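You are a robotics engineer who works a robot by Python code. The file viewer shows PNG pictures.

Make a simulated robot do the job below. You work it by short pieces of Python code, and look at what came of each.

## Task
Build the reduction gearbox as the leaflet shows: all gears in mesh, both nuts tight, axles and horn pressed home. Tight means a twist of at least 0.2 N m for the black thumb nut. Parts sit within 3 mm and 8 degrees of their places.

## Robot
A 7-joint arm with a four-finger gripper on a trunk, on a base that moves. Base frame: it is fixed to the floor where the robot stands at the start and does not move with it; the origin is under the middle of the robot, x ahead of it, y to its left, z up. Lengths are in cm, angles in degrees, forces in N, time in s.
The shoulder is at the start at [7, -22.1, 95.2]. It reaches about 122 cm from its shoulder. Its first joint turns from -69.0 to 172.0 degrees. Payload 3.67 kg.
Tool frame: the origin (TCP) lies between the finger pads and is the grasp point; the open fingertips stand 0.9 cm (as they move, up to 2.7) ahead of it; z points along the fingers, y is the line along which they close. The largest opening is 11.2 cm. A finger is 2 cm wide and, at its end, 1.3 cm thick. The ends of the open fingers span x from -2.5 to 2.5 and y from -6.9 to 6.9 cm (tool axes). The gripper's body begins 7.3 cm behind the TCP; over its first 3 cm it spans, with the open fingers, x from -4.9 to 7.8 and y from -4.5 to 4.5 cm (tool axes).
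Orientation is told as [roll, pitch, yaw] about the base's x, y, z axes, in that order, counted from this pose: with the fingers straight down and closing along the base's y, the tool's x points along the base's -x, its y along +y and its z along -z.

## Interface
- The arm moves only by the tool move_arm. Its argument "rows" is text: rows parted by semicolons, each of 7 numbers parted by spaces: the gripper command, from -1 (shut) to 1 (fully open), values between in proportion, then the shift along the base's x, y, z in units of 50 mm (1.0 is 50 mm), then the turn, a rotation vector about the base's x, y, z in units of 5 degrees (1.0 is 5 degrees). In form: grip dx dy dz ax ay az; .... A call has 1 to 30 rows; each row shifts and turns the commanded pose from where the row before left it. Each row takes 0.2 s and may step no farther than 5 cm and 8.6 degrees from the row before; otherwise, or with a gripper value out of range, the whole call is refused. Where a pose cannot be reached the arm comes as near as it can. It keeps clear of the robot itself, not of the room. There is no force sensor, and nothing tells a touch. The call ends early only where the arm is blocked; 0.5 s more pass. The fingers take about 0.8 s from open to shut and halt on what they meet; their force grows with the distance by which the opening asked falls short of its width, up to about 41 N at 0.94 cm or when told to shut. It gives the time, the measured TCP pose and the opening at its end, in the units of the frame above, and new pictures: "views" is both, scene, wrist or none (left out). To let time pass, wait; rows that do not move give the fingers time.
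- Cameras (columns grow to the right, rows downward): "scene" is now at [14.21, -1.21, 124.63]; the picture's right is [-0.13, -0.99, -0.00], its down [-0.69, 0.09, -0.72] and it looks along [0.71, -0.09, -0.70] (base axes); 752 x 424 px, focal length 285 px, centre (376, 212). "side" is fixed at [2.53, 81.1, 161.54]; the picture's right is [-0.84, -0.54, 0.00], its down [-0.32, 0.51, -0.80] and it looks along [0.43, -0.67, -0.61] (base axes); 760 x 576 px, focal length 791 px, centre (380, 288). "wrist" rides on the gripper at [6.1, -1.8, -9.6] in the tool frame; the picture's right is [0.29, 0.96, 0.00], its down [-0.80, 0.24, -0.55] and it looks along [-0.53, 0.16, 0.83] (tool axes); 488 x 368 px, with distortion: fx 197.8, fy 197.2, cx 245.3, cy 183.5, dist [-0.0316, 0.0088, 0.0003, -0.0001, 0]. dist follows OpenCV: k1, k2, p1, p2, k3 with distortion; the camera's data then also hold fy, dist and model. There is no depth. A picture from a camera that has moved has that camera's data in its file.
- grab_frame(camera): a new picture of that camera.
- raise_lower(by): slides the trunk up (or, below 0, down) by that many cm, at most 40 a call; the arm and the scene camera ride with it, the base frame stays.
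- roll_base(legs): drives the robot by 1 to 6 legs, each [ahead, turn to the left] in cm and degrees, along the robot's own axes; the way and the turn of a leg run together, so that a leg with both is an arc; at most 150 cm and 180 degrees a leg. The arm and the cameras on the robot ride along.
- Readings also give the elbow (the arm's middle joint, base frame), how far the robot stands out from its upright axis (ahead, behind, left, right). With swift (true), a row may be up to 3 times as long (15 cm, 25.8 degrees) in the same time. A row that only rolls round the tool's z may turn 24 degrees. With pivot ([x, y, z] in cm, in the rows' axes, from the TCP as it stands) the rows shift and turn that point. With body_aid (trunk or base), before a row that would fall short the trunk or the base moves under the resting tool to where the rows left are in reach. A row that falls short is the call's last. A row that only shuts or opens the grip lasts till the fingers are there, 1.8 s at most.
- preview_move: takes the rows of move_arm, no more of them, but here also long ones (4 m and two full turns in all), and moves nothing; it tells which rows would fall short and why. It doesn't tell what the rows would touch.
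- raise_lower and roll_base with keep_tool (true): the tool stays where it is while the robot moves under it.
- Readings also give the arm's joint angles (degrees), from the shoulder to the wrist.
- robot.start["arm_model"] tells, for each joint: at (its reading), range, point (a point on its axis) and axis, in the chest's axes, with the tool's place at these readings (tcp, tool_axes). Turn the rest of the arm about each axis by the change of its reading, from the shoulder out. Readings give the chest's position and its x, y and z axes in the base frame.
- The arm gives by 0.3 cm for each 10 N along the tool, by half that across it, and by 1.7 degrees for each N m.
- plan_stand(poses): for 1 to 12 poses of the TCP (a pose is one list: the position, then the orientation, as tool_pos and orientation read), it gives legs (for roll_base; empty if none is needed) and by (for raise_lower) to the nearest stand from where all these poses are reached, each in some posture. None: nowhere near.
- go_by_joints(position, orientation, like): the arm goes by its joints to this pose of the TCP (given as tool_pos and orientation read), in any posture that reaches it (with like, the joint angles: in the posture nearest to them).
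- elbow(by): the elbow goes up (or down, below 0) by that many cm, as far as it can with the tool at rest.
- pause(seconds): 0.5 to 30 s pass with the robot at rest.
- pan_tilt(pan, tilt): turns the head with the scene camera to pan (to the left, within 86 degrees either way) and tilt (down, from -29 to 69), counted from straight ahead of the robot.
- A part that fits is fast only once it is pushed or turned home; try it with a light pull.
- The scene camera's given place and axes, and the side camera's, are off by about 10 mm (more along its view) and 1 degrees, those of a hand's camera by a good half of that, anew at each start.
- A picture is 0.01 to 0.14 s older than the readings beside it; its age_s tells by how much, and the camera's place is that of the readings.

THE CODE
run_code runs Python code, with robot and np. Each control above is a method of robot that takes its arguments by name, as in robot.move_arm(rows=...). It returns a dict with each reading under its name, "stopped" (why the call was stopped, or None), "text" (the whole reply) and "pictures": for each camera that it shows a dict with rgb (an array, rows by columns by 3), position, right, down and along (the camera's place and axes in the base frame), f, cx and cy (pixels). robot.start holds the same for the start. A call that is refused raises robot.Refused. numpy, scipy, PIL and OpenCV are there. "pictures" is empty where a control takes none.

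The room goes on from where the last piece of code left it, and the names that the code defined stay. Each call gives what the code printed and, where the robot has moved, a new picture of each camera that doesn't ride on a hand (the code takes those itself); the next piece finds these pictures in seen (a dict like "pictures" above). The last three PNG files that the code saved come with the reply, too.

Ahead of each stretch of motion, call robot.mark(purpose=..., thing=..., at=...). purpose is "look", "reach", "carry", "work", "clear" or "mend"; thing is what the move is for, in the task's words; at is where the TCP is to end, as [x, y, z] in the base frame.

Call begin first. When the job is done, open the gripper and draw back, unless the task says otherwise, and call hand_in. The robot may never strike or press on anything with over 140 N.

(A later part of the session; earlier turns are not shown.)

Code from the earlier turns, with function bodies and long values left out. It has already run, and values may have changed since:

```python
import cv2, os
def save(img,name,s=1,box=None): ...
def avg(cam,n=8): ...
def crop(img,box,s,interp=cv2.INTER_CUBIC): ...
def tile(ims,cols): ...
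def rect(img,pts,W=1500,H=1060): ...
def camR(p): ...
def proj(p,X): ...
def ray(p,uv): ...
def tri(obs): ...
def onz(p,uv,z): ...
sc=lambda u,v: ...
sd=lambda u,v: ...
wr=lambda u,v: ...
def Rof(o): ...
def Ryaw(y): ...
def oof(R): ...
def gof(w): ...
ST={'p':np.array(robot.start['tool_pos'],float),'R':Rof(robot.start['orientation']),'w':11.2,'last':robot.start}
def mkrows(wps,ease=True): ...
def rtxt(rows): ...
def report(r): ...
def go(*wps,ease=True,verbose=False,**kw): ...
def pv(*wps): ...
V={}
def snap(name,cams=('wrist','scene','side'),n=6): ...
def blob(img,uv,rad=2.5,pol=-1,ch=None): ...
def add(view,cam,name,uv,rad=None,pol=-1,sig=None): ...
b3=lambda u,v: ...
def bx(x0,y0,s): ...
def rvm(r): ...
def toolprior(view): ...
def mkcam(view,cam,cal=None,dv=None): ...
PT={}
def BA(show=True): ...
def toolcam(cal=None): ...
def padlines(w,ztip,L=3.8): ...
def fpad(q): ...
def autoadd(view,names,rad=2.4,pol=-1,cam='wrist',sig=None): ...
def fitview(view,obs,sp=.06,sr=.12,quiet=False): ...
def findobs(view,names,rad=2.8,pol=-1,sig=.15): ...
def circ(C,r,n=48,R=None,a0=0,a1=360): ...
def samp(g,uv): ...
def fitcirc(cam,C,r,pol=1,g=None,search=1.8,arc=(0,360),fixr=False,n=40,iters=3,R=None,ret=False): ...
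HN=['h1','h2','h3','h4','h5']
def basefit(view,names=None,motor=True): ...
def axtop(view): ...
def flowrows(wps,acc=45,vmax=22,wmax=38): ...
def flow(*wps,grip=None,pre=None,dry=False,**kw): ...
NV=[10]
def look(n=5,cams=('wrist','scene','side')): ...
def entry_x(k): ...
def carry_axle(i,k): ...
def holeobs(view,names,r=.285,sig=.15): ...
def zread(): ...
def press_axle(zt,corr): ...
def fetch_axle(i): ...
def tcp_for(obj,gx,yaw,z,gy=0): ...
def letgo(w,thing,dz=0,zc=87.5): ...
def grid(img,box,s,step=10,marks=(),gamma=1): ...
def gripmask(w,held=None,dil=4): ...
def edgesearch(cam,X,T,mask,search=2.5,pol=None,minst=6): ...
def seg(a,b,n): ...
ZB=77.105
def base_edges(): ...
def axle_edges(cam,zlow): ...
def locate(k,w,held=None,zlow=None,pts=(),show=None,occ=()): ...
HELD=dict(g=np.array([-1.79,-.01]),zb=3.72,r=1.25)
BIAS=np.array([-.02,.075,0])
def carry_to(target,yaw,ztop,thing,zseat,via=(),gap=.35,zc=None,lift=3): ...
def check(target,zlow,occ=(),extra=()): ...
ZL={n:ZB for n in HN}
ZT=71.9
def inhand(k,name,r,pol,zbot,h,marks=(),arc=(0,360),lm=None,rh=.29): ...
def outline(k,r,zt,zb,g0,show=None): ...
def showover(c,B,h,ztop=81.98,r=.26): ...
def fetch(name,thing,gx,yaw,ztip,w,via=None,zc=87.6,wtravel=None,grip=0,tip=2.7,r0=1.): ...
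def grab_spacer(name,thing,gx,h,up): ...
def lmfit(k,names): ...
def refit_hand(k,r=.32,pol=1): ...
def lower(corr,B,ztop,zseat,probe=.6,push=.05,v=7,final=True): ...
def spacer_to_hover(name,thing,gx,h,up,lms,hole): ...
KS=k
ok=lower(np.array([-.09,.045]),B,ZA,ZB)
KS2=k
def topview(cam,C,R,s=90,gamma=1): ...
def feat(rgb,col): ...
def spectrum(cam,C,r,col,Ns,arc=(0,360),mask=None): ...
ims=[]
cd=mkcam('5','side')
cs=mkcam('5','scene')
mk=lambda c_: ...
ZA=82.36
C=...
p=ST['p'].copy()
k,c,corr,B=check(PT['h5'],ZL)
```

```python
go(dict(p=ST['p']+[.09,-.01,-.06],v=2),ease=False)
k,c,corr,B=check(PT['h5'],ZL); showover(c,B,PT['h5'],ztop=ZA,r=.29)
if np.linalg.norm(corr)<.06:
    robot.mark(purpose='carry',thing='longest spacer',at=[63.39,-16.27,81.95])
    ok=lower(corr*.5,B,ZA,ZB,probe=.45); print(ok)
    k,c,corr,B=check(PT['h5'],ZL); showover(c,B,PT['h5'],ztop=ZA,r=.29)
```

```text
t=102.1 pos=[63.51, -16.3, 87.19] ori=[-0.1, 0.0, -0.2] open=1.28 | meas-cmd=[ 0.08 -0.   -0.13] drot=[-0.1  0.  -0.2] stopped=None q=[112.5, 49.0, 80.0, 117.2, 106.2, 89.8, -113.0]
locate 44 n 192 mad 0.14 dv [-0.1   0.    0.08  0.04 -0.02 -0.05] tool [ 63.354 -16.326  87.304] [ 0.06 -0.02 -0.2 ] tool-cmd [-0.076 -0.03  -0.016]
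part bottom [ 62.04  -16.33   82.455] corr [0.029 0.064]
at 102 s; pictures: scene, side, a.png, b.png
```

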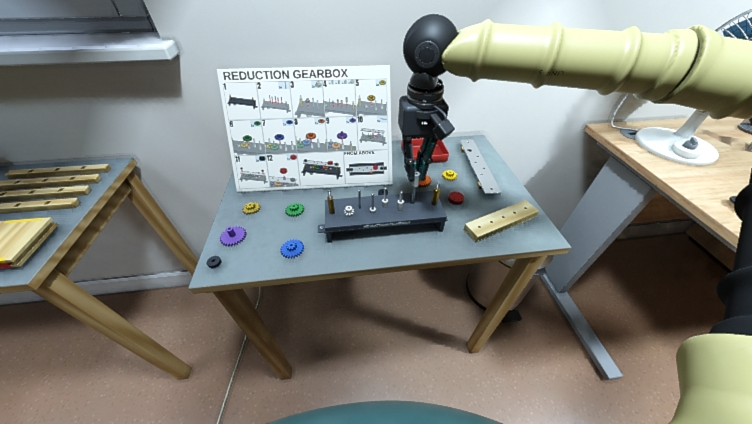

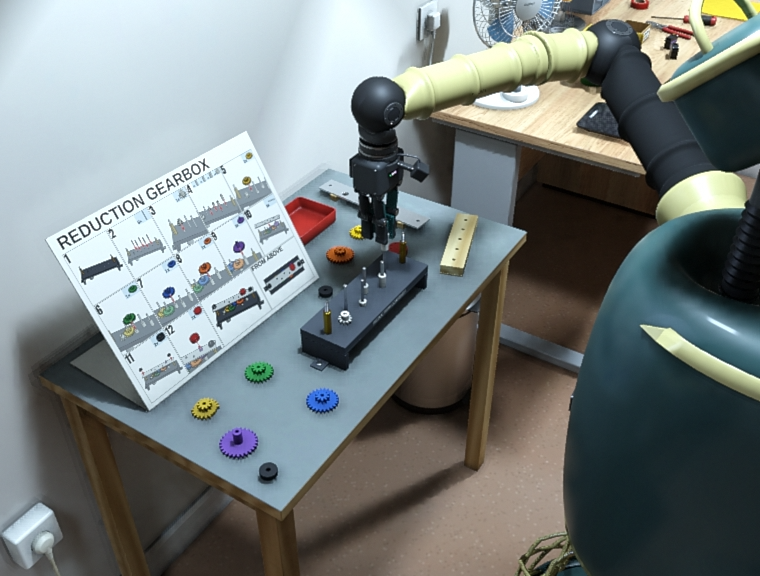

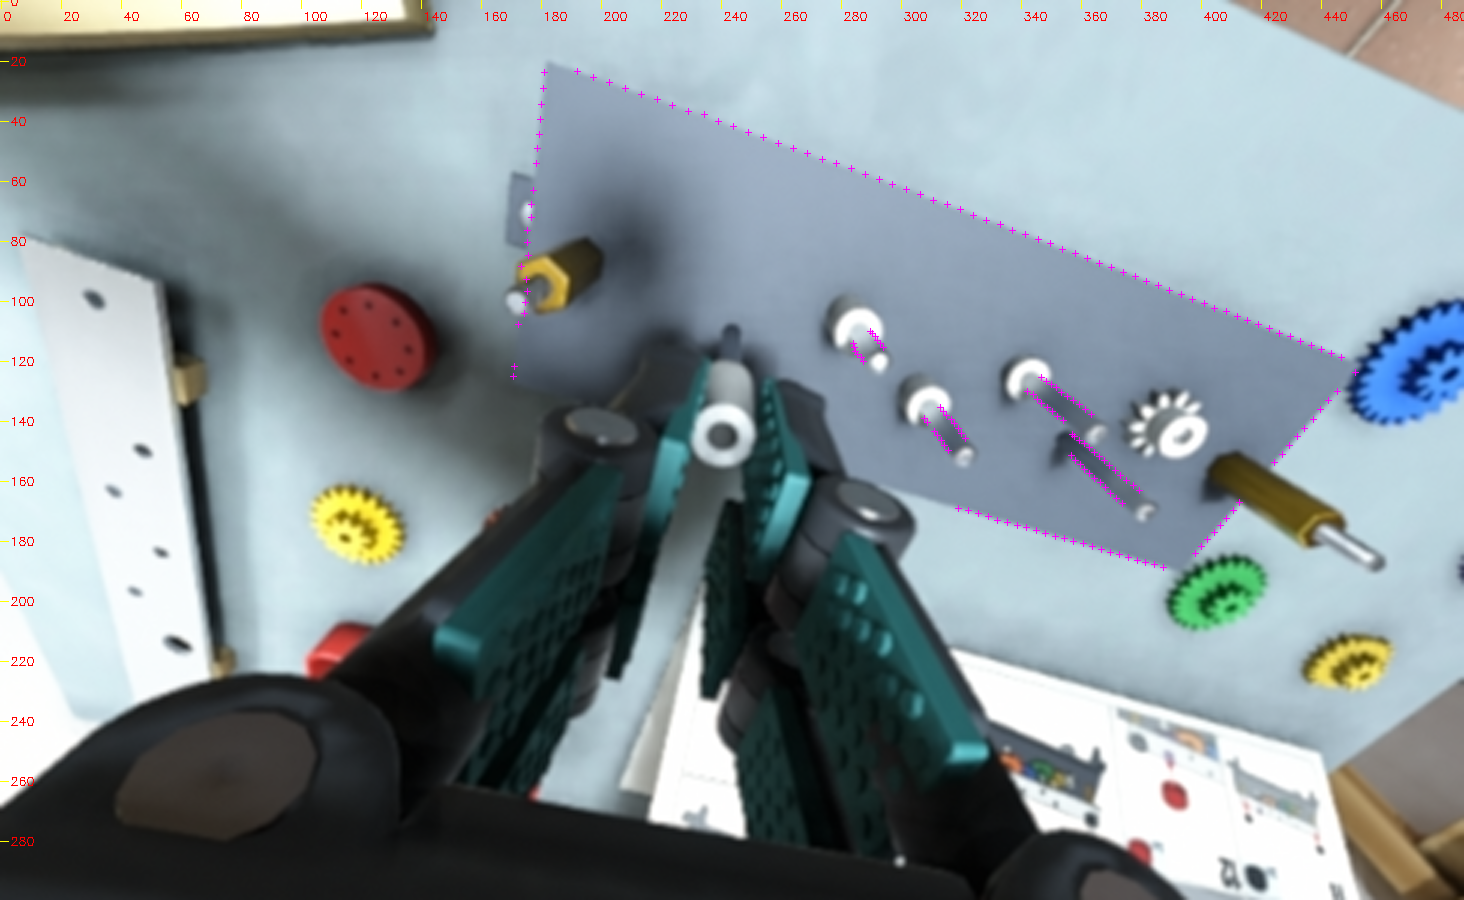

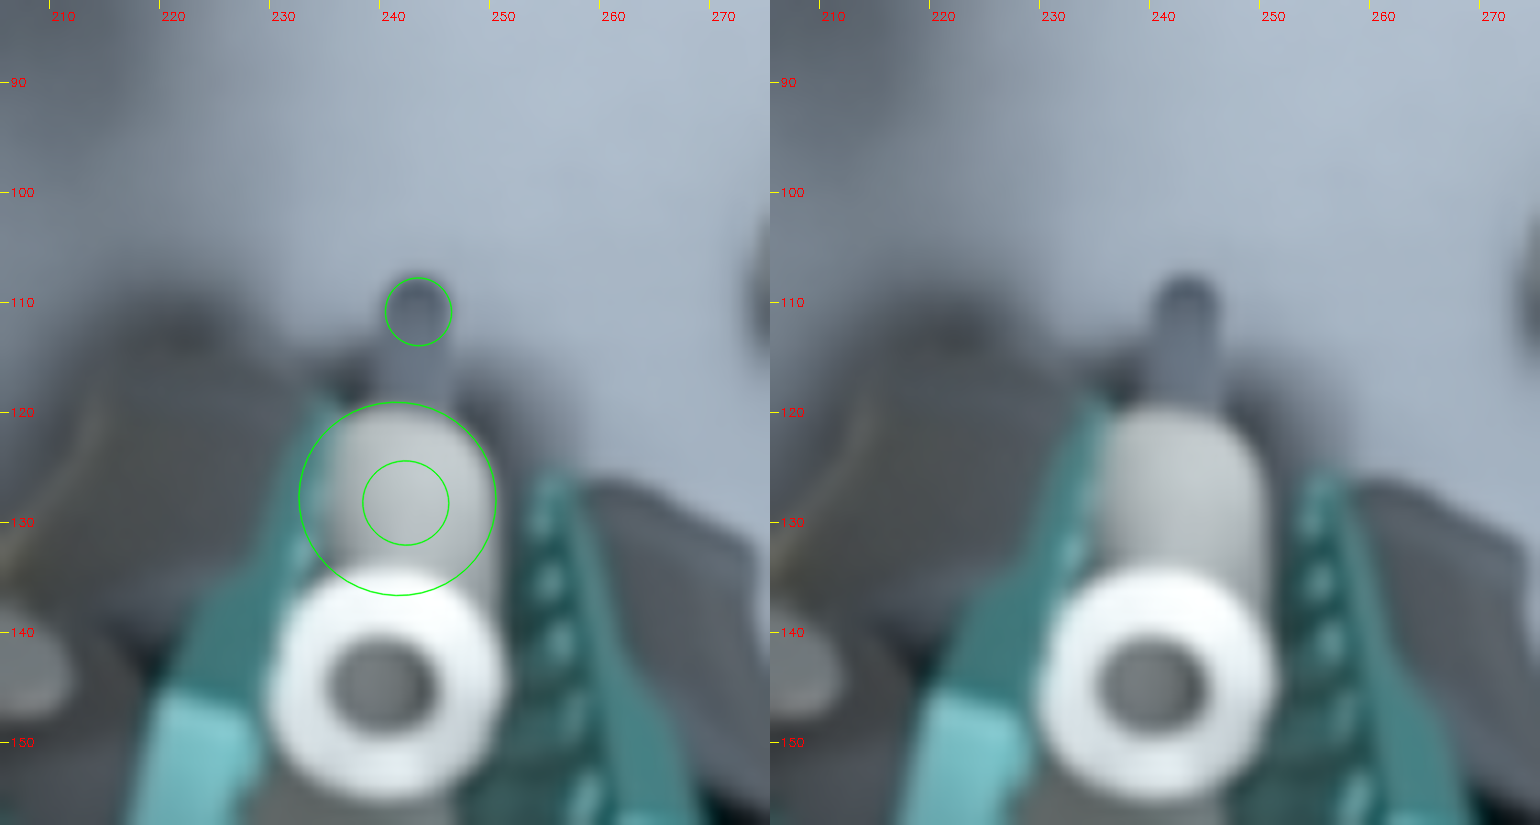

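```python
def lower(corr,B,ztop,zseat,probe=.42,push=.05,v=7,final=True):
    p=ST['p'].copy(); p[:2]+=corr; off=p[2]-B[2]
    kk=str(NV[0]); b3_=mkcam(kk,'wrist')['tool'][0]-V[kk]['cmd'][0]; b=b3_[2]
    wps=([dict(p=p,v=2)] if np.linalg.norm(corr)>.03 else [])+[dict(p=[p[0],p[1],ztop-probe+off],v=2.)]
    go(*wps,ease=False)
    give=zread()-ST['p'][2]-b
    if give>.24: print('BLOCKED give',give); return False
    if final:
        p[:2]+=.4*(b3_-BIAS)[:2]
        go(dict(p=[p[0],p[1],zseat-push+off],v=v))
        print('give at seat',round(zread()-ST['p'][2]-b,2),'part bottom z',round(zread()-HELD['zb'],2))
        return abs(zread()-HELD['zb']-zseat)<.25
    return True
robot.mark(purpose='carry',thing='longest spacer',at=[63.39,-16.27,81.95])
ok=lower(np.array([.01,.045]),B,ZA,ZB); print(ok)
k,c,corr,B=check(PT['h5'],ZL); showover(c,B,PT['h5'],ztop=ZA,r=.29)
```

```text
t=103.0 pos=[63.33, -16.36, 86.62] ori=[-0.1, 0.0, -0.2] open=1.28 | meas-cmd=[-0.11 -0.11 -0.18] drot=[-0.1  0.  -0.2] stopped=None q=[112.3, 49.0, 79.8, 117.4, 105.9, 89.4, -112.8]
t=104.5 pos=[63.44, -16.3, 81.83] ori=[-0.1, 0.0, -0.2] open=1.28 | meas-cmd=[ 0.02 -0.01 -0.09] drot=[-0.1  0.  -0.2] stopped=None q=[108.8, 49.3, 78.2, 118.7, 101.9, 86.5, -112.1]
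give at seat -0.07 part bottom z 76.98
True
locate 45 n 171 mad 0.17 dv [-0.07  0.08  0.13  0.18  0.01 -0.  ] tool [ 63.369 -16.264  81.954] [ 0.14  0.06 -0.16] tool-cmd [-0.049  0.028  0.035]
part bottom [ 62.048 -16.262  77.107] corr [ 0.021 -0.004]
at 104 s; pictures: scene, side, a.png, b.png
```

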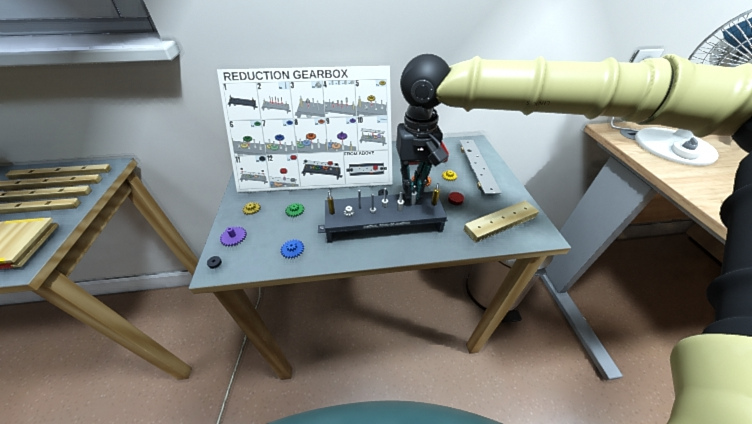

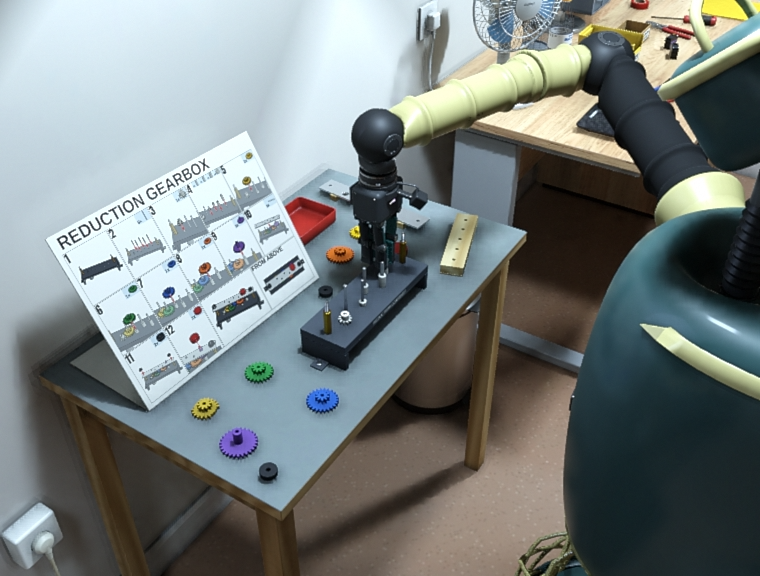

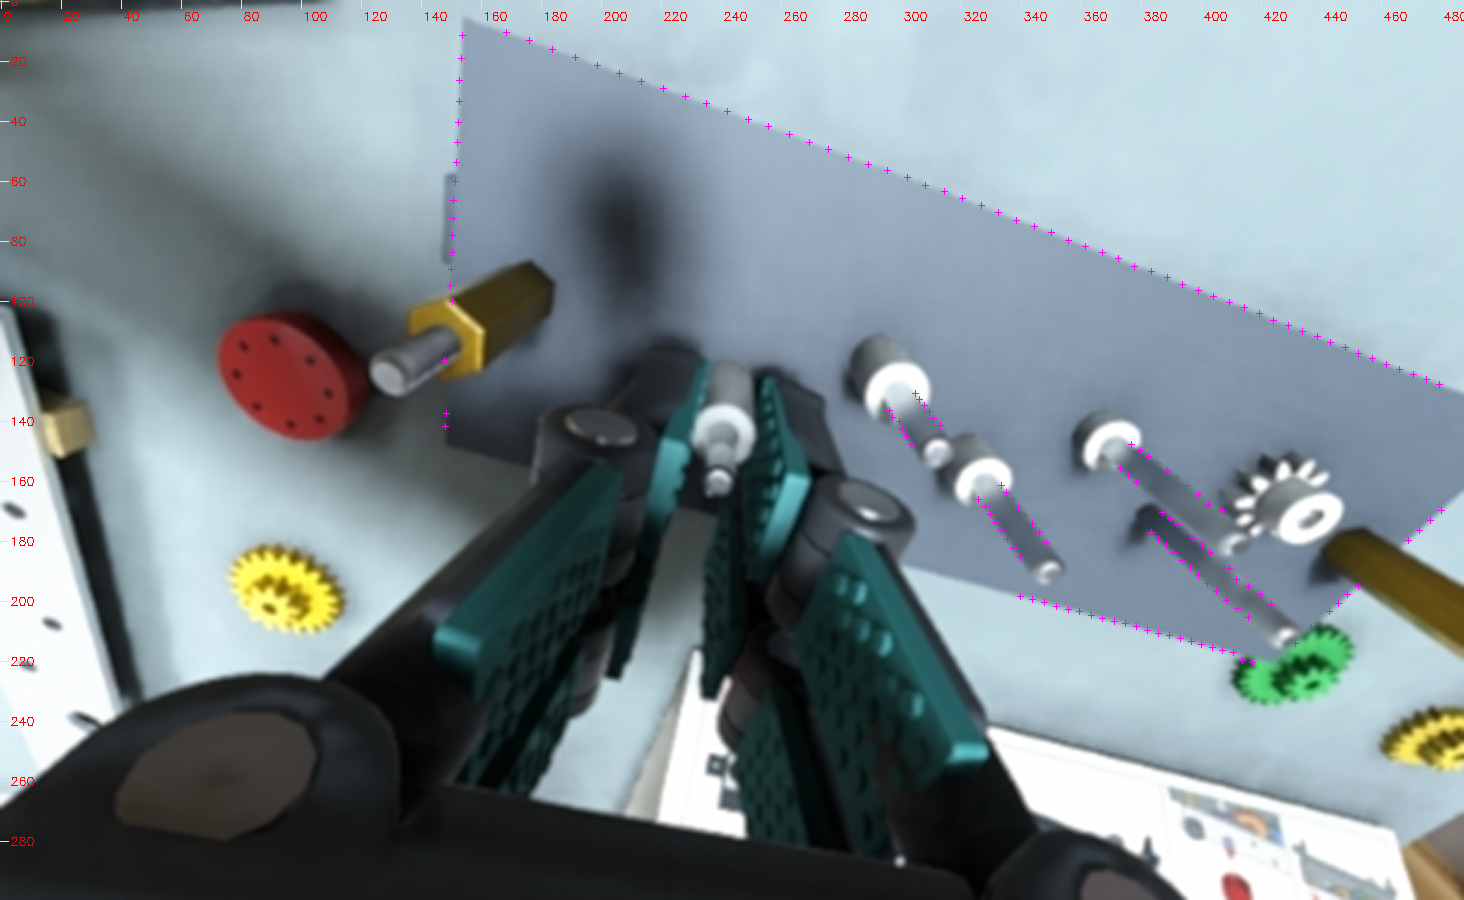

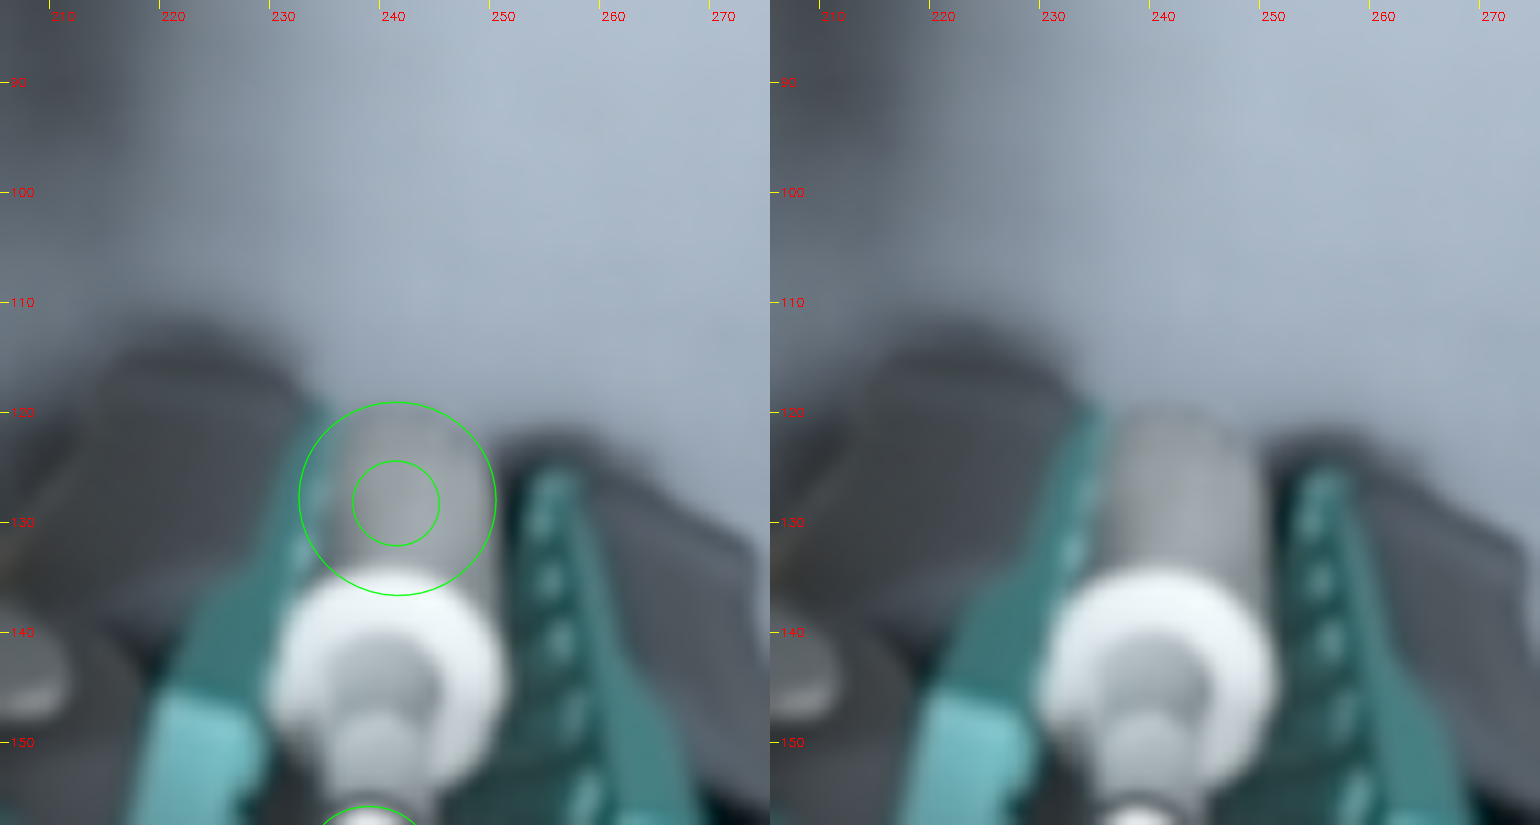

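```python
NT=dict(yellow=20,green=22,blue=24,orange=26,purple=27)
def gearshape(N,ph,ro=None,rr=None,n=16):
    rp=N*.1; ro=ro or rp+.2; rr=rr or rp-.25; out=[]
    for i in range(N):
        a=ph+360*i/N
        for r,hw in((rr,.15),(rp,.125),(ro,.04),(ro,-.04),(rp,-.125),(rr,-.15)):
            t=np.radians(a)-hw/r; out.append([r*np.cos(t),r*np.sin(t),0])
    out.append(out[0]); return np.array(out)
def cphase(cam,C,N,col,arc=(0,360),mask=None,r=None):
    r=r or N*.1
    a,ph=spectrum(cam,C,r,col,[N],arc,mask)[N]; return a,ph
for n,views in dict(yellow=['3','21','22','41','45'],green=['28','5','15','29'],blue=['23','24','26','30'],orange=['5','15','32','29']).items():
    for kk in views:
        cc=mkcam(kk,'wrist')
        try: C,rr,sd_,nn=fitcirc(cc,PT[n],.3,ret=True,search=2.5)
        except Exception: continue
        d=np.degrees(np.arctan2(*(cc['position']-C)[1::-1]))
        Cw=C.copy(); Cw[2]=ZT+.72
        print(n,kk,np.round(C,2),round(rr,2),'pinion lum',cphase(cc,C,10,'lum',r=1.0),'near',cphase(cc,C,10,'lum',(d-90,d+90),r=1.0),'wheel near',cphase(cc,Cw,NT[n],'lum',(d-70,d+70)))
cc=mkcam('23','wrist'); C,rr=fitcirc(cc,PT['blue'],.3)
d=np.degrees(np.arctan2(*(cc['position']-C)[1::-1]))
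for z in np.arange(.5,.95,.05):
    Cw=C.copy(); Cw[2]=ZT+z; print(round(z,2),cphase(cc,Cw,24,'lum',(d-100,d+100)),end='; ')
Cw[2]=ZT+.72; p1=cphase(cc,C,10,'lum',r=1.)[1]; p2=cphase(cc,Cw,24,'lum',(d-70,d+70))[1]
save(grid(cc['rgb'],(40,100,145,195),12,marks=[proj(cc,C+gearshape(10,p1)),proj(cc,Cw+gearshape(24,p2))],gamma=.7),'a.png')
cd=mkcam('5','side')
print(); print('tray',[np.round(onz(cd,u,ZT),1) for u in [(334,218),(302,243)]],[np.round(onz(cd,u,ZT+2.4),1) for u in [(334,209),(297,197)]])
```

```text
yellow 3 [ 77.15 -30.98  73.5 ] 0.26 pinion lum (np.float64(11.4), np.float64(27.1)) near (np.float64(19.1), np.float64(27.1)) wheel near (np.float64(23.5), np.float64(9.7))
yellow 21 [ 77.1  -30.91  73.5 ] 0.25 pinion lum (np.float64(21.1), np.float64(28.0)) near (np.float64(35.5), np.float64(28.8)) wheel near (np.float64(40.4), np.float64(10.7))
yellow 22 [ 77.15 -30.99  73.5 ] 0.24 pinion lum (np.float64(23.3), np.float64(27.7)) near (np.float64(36.9), np.float64(27.9)) wheel near (np.float64(42.6), np.float64(10.1))
yellow 41 [ 77.11 -30.98  73.5 ] 0.23 pinion lum (np.float64(16.6), np.float64(27.9)) near (np.float64(30.0), np.float64(28.0)) wheel near (np.float64(34.2), np.float64(10.2))
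yellow 45 [ 77.07 -30.96  73.5 ] 0.25 pinion lum (np.float64(21.0), np.float64(27.8)) near (np.float64(36.2), np.float64(28.3)) wheel near (np.float64(41.5), np.float64(10.3))
green 28 [68.35 11.94 73.51] 0.28 pinion lum (np.float64(24.7), np.float64(7.6)) near (np.float64(58.0), np.float64(7.5)) wheel near (np.float64(58.8), np.float64(10.9))
green 5 [68.35 12.06 73.51] 0.24 pinion lum (np.float64(19.4), np.float64(8.0)) near (np.float64(31.8), np.float64(8.2)) wheel near (np.float64(33.7), np.float64(11.2))
green 15 [68.34 12.02 73.51] 0.25 pinion lum (np.float64(17.7), np.float64(6.9)) near (np.float64(31.1), np.float64(7.6)) wheel near (np.float64(31.8), np.float64(11.2))
green 29 [68.33 12.02 73.51] 0.25 pinion lum (np.float64(7.9), np.float64(9.9)) near (np.float64(13.8), np.float64(8.4)) wheel near (np.float64(12.6), np.float64(11.6))
blue 23 [55.96 11.73 73.51] 0.28 pinion lum (np.float64(26.2), np.float64(16.1)) near (np.float64(40.0), np.float64(15.7)) wheel near (np.float64(52.6), np.float64(13.0))
blue 24 [55.9  11.72 73.51] 0.28 pinion lum (np.float64(25.4), np.float64(16.3)) near (np.float64(39.7), np.float64(15.8)) wheel near (np.float64(53.7), np.float64(13.0))
blue 26 [55.92 11.68 73.51] 0.27 pinion lum (np.float64(30.7), np.float64(15.9)) near (np.float64(52.6), np.float64(15.9)) wheel near (np.float64(52.7), np.float64(13.0))
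blue 30 [55.93 11.66 73.51] 0.27 pinion lum (np.float64(29.8), np.float64(15.7)) near (np.float64(51.1), np.float64(16.2)) wheel near (np.float64(54.2), np.float64(13.1))
orange 5 [ 76.16 -22.46  73.5 ] 0.26 pinion lum (np.float64(20.3), np.float64(25.7)) near (np.float64(36.8), np.float64(26.1)) wheel near (np.float64(34.5), np.float64(11.9))
orange 15 [ 76.13 -22.43  73.5 ] 0.24 pinion lum (np.float64(19.8), np.float64(25.9)) near (np.float64(35.7), np.float64(25.9)) wheel near (np.float64(34.4), np.float64(12.0))
orange 32 [ 76.17 -22.48  73.5 ] 0.24 pinion lum (np.float64(19.3), np.float64(25.6)) near (np.float64(34.3), np.float64(25.7)) wheel near (np.float64(32.9), np.float64(12.0))
orange 29 [ 76.15 -22.46  73.5 ] 0.24 pinion lum (np.float64(14.2), np.float64(26.1)) near (np.float64(24.6), np.float64(26.6)) wheel near (np.float64(27.4), np.float64(12.0))
0.5 (np.float64(17.7), np.float64(0.4)); 0.55 (np.float64(28.2), np.float64(14.3)); 0.6 (np.float64(38.5), np.float64(13.8)); 0.65 (np.float64(45.7), np.float64(13.4)); 0.7 (np.float64(48.5), np.float64(13.1)); 0.75 (np.float64(46.3), np.float64(12.8)); 0.8 (np.float64(39.8), np.float64(12.4)); 0.85 (np.float64(30.3), np.float64(12.0)); 0.9 (np.float64(19.7), np.float64(11.3)); 
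tray [array([ 85.1, -33.2,  71.9]), array([ 85.2, -22.1,  71.9])] [array([ 84.9, -33. ,  74.3]), array([ 94.3, -32.7,  74.3])]
at 104 s; pictures: a.png
```

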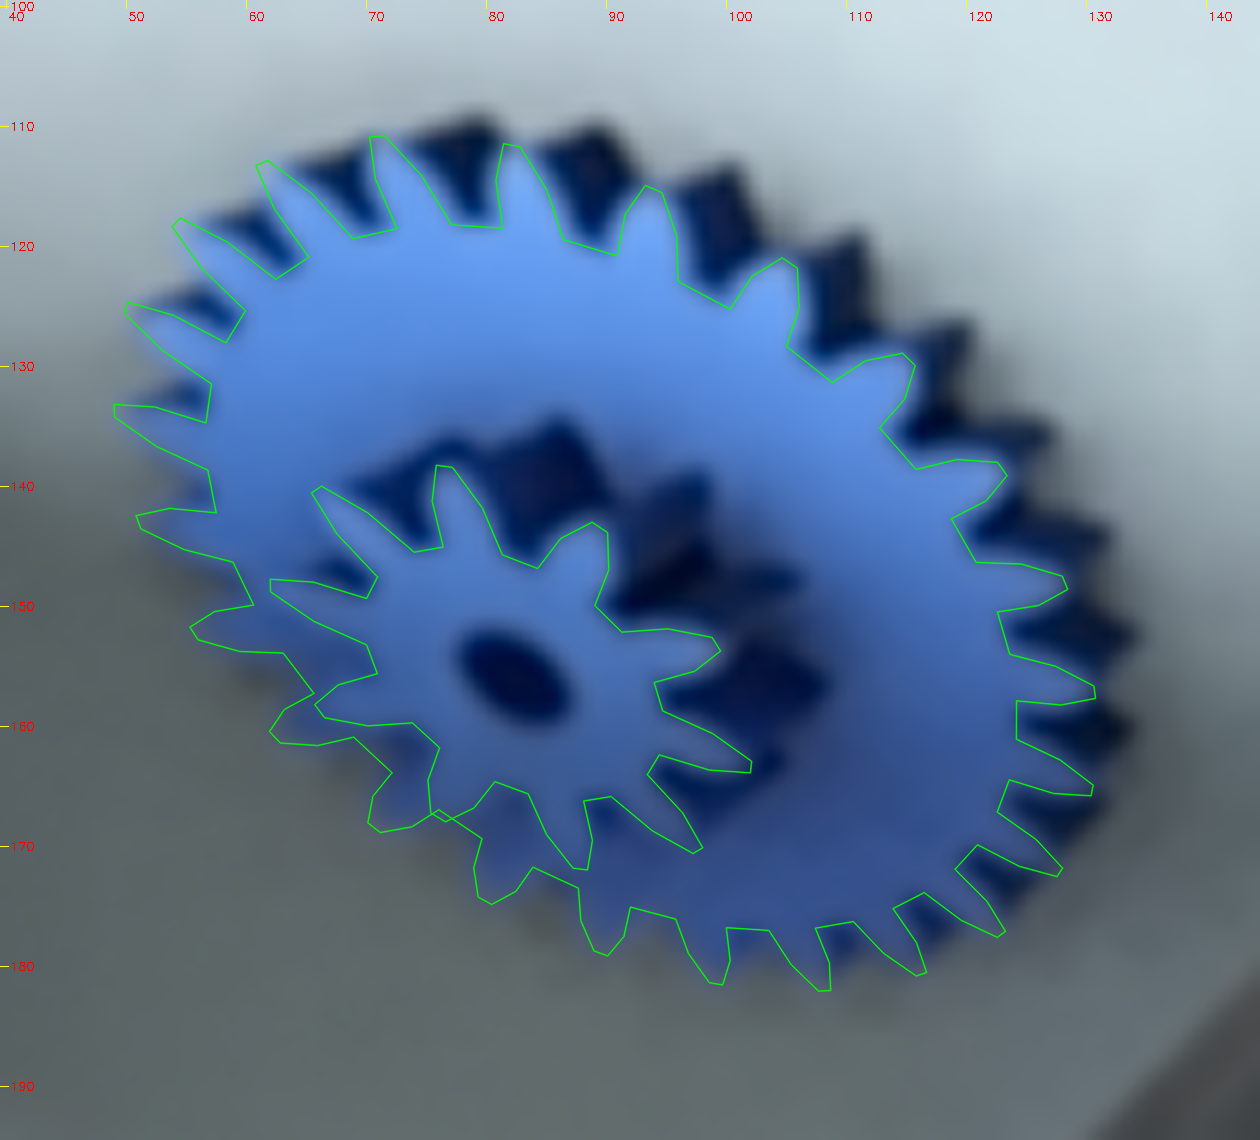

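```python
for kk in ('32','33','37','41','45'):
    cc=mkcam(kk,'wrist'); C,rr=fitcirc(cc,[60.47,-1.43,ZB+1.7],.68,pol=-1); Cw=np.array([*C[:2],ZB+.7])
    d=np.degrees(np.arctan2(*(cc['position']-C)[1::-1]))
    print(kk,np.round(C,2),round(rr,2),cphase(cc,Cw,10,'lum',(d-90,d+90),r=1.),cphase(cc,[60.47,-1.43,ZB+.7],10,'lum',(d-90,d+90),r=1.))
PT['yellow'][:2]=[77.13,-30.97]; PT['green'][:2]=[68.34,12.0]; PT['blue'][:2]=[55.92,11.70]; PT['orange'][:2]=[76.15,-22.46]
for n in ('yellow','green','blue','orange'): PT[n][2]=ZT+1.6
letgo(1.95,'longest spacer',zc=87)
k=fetch('yellow','yellow gear',1.8,-8,ZT+1.05,3.1,zc=87.4,r0=1.2)
def gear_inhand(k,name,zbot=None,show='b.png',g0=None):
    """measures hole and tooth phase of the held gear in the tool frame"""
    cam=dict(toolcam()); cam['rgb']=V[k]['wrist']['rgb']; N=NT[name]; zb=HELD['zb']; h=HELD['h']
    C,rr,sd_,nn=fitcirc(cam,[*(HELD['g'] if g0 is None else g0),zb-h],.3,ret=True,search=2.5)
    Cw=np.array([C[0],C[1],zb-.7]); m=gripmask(ST['last']['opening'],dil=2)
    a,ph=cphase(cam,Cw,N,'lum',(-80,80),mask=m)
    # tool frame angle t (x toward camera) -> angle relative to yaw: 180-t
    rel=(180-ph)%(360/N); out=f'hole {np.round(C,3)} r {rr:.2f} sd {sd_:.2f} wheel amp {a} rel phase {rel:.2f}'
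    mk=[proj(cam,circ(C,rr)),proj(cam,Cw+gearshape(N,ph))]
    if name!='purple':
        a1,p1=cphase(cam,C,10,'lum',(0,360),mask=m,r=1.); out+=f' pinion amp {a1} rel {(180-p1)%36:.1f}'; mk.append(proj(cam,C+gearshape(10,p1)))
    print(out); u=proj(cam,C)[0].astype(int); box=(u[0]-50,u[1]-60,u[0]+50,u[1]+45)
    if show: save(tile([grid(cam['rgb'],box,8,marks=mk,gamma=.7),grid(cam['rgb'],box,8,gamma=.7)],2),show)
    return C,rel,sd_
c=lmfit(k,['orange']); pt,Rt=c['tool']
HELD.update(g=np.array([(Rt.T@(PT['yellow']-pt))[0],-.01]),zb=pt[2]-ZT,h=1.6,r=2.2); print(HELD)
C,rel,sd_=gear_inhand(k,'yellow'); KY=k
save(grid(c['rgb'],(0,0,488,300),3,step=20,marks=[proj(c,PT[n])[0] for n in PT]),'a.png')
```

```text
32 [60.44 -1.42 78.81] 0.73 (np.float64(86.6), np.float64(3.6)) (np.float64(85.1), np.float64(2.3))
33 [60.44 -1.41 78.81] 0.73 (np.float64(87.9), np.float64(4.0)) (np.float64(86.7), np.float64(2.5))
37 [60.5  -1.39 78.81] 0.74 (np.float64(76.8), np.float64(3.9)) (np.float64(74.2), np.float64(4.1))
41 [60.46 -1.42 78.81] 0.73 (np.float64(79.6), np.float64(3.1)) (np.float64(79.2), np.float64(2.5))
45 [60.44 -1.44 78.81] 0.74 (np.float64(89.0), np.float64(3.8)) (np.float64(87.2), np.float64(2.7))
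t=108.5 pos=[79.0, -31.3, 75.63] ori=[0.2, 0.0, -7.8] open=2.25 | meas-cmd=[ 0.07 -0.   -0.02] drot=[ 0.2  -0.03  0.2 ] stopped=None q=[103.5, 51.7, 74.2, 95.7, 98.0, 84.1, -129.8]
  lm orange [ 0.06 -0.12] 0.29 0.1 40
view 46 dv [-0.06  0.07  0.03  0.03  0.01  0.02] res [[0.21, -0.05]] tool [ 78.933 -31.19   75.723] [ 0.25  0.07 -7.79] tool-cmd [0.001 0.105 0.073]
{'g': array([ 1.81364343, -0.01      ]), 'zb': np.float64(3.8230481340158633), 'r': 2.2, 'h': 1.6}
hole [ 1.799 -0.01   2.223] r 0.30 sd 0.06 wheel amp 46.6 rel phase 0.00 pinion amp 36.3 rel 35.7
at 109 s; pictures: scene, side, b.png, a.png
```

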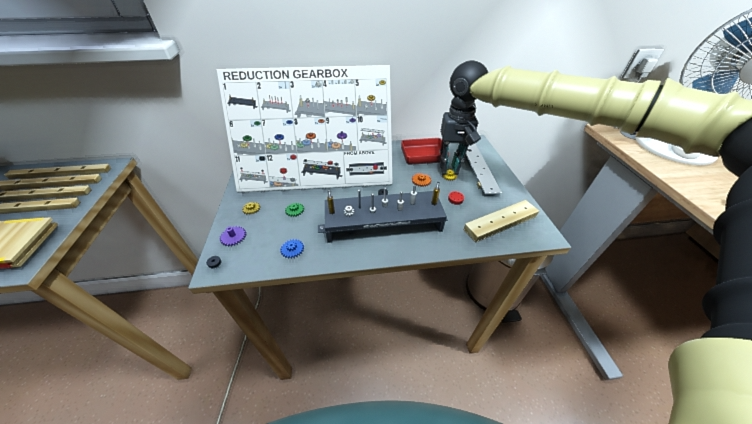

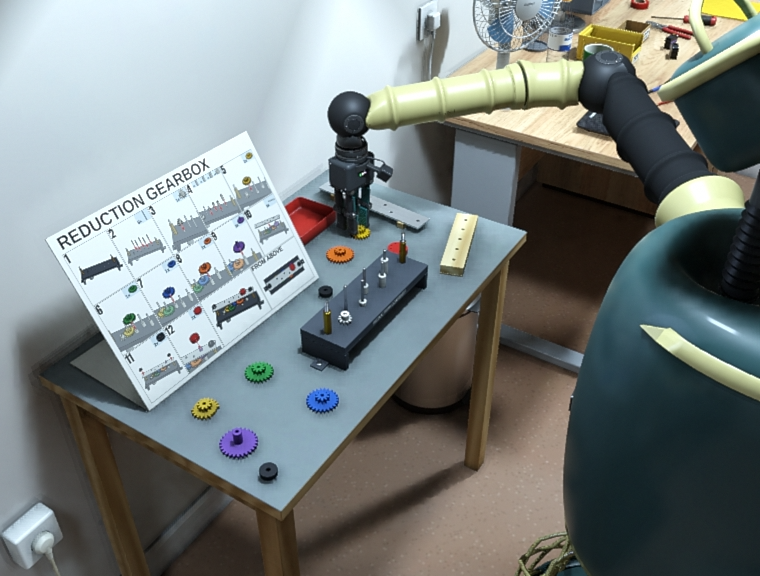

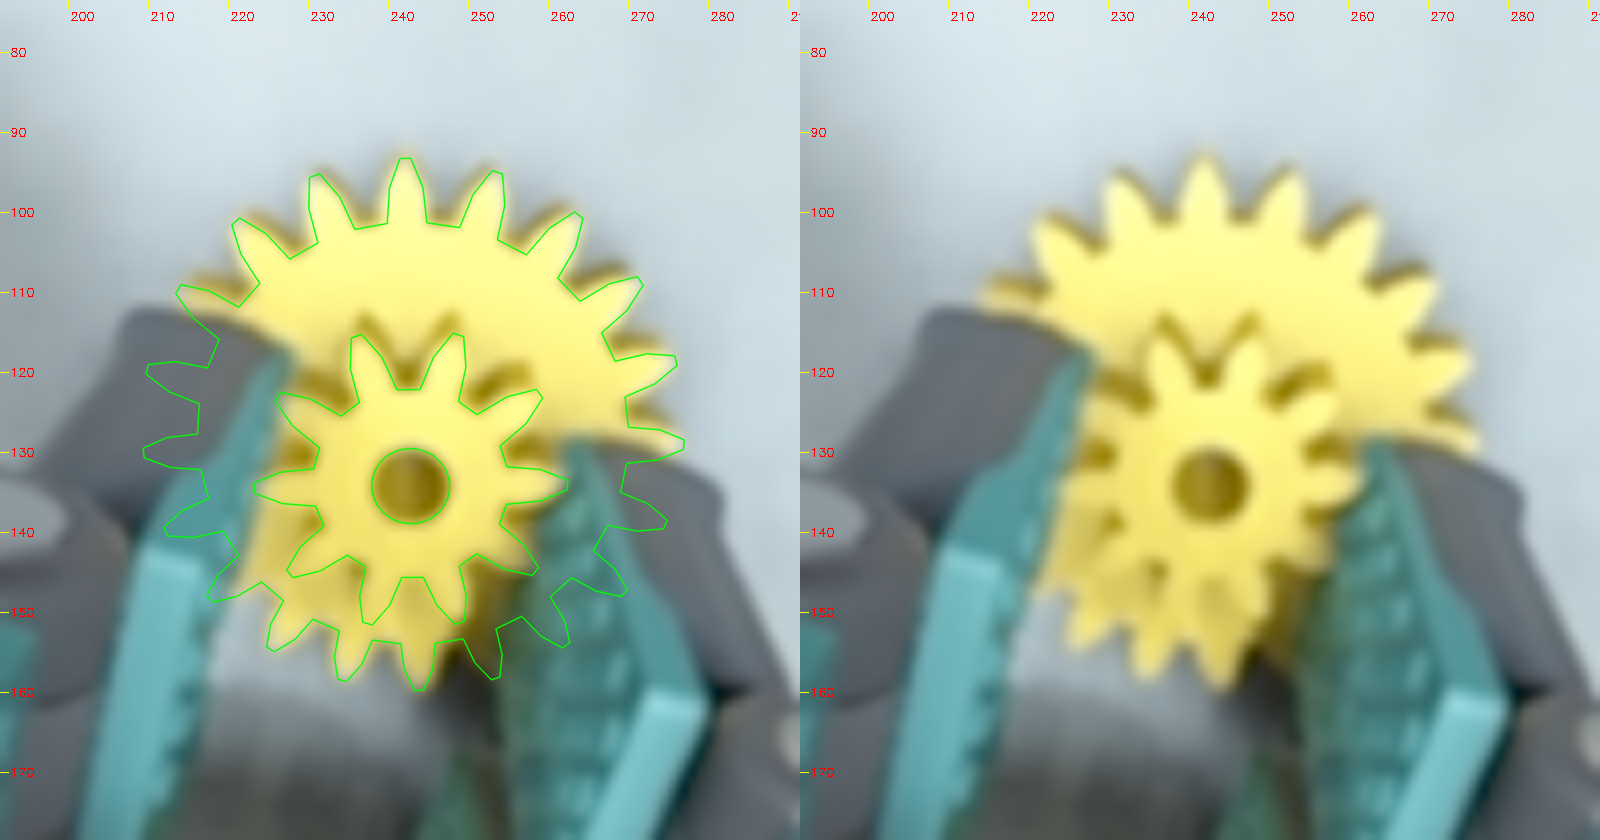

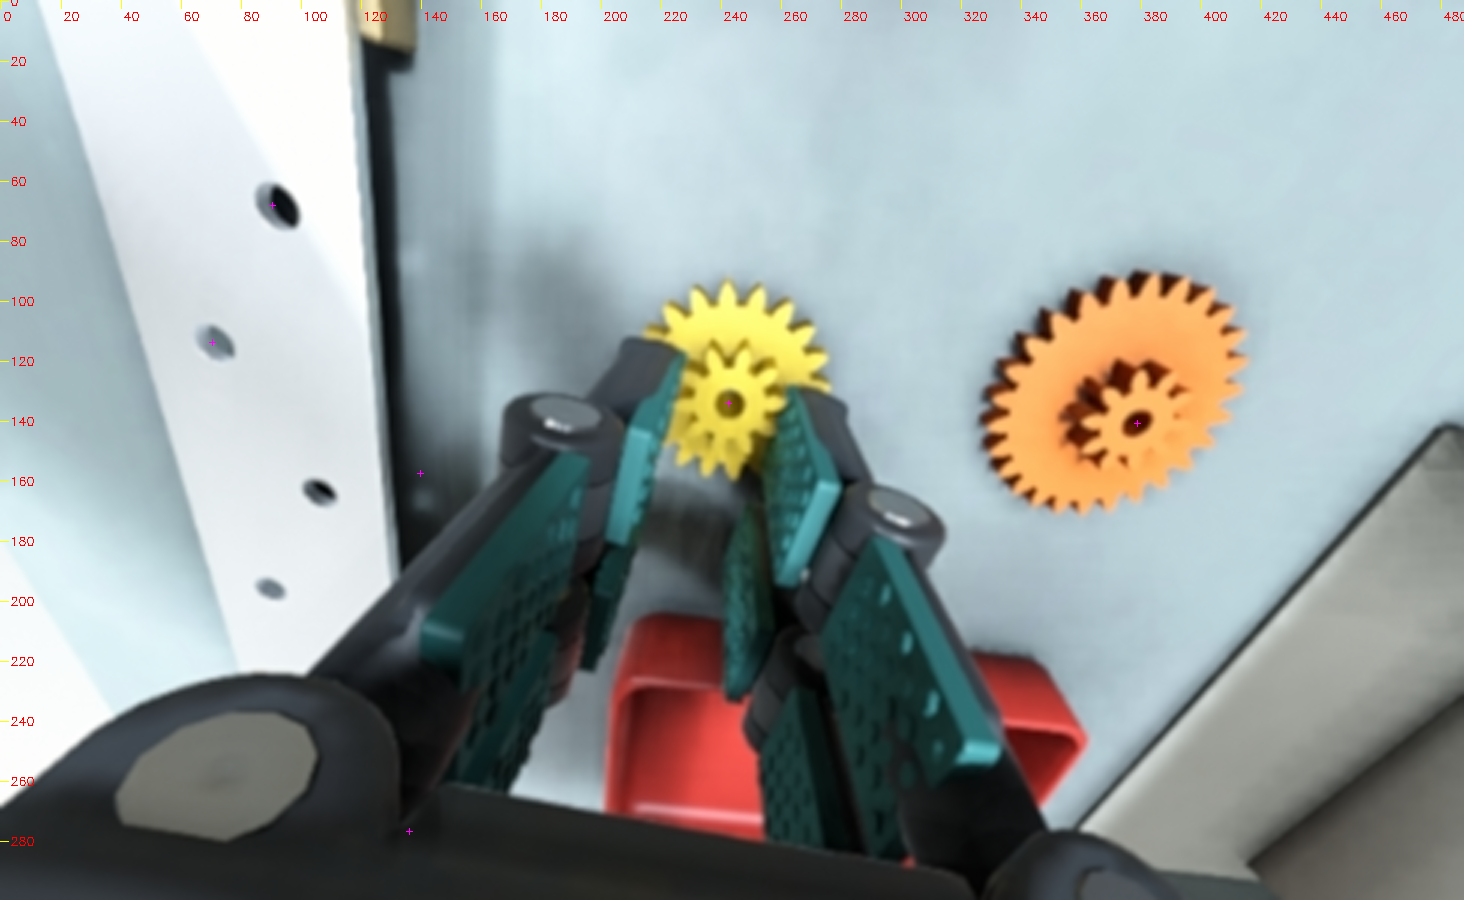

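```python
HELD['g']=C[:2].copy()
def meshphase(a,ph1,b,N2):
    th=np.degrees(np.arctan2(b[1]-a[1],b[0]-a[0])); u1=(th-ph1)/36; u2=.5-u1
    return (th+180-u2*360/N2)%(360/N2)
def nearest(ph,period,want): return want+(ph-want+period/2)%period-period/2
PT['motor'][:2]=[60.46,-1.42]
yw=nearest(meshphase(PT['motor'],3.3,PT['h1'],20)-rel,18,-5); print(yw)
carry_to(PT['h1'],yw,ZA,'yellow gear',ZB,via=[dict(p=[75,-25,87.6],r=6)],zc=87.3,gap=.4)
k,c,corr,B=check(PT['h1'],ZL)
C,rel,sd_=gear_inhand(k,'yellow'); print('yaw now',oof(c['tool'][1]))
```

```text
-7.481447609309683
t=111.2 pos=[63.7, -4.28, 86.41] ori=[0.1, -0.1, -7.4] open=2.25 | meas-cmd=[-0.16 -0.02 -0.17] drot=[ 0.09 -0.11  0.08] stopped=None q=[111.3, 36.1, 80.5, 113.5, 107.1, 86.2, -97.1]
locate 47 n 155 mad 0.11 dv [-0.03  0.05  0.07 -0.01  0.07 -0.36] tool [63.713 -4.236 86.445] [ 0.04  0.08 -7.71] tool-cmd [-0.149  0.028 -0.138]
part bottom [61.924 -4.001 82.624] corr [0.133 0.037]
hole [ 1.798 -0.009  2.223] r 0.29 sd 0.06 wheel amp 39.2 rel phase 0.40 pinion amp 33.5 rel 0.3
yaw now [ 0.0405563   0.08120481 -7.70592201]
at 111 s; pictures: scene, side, a.png, b.png
```

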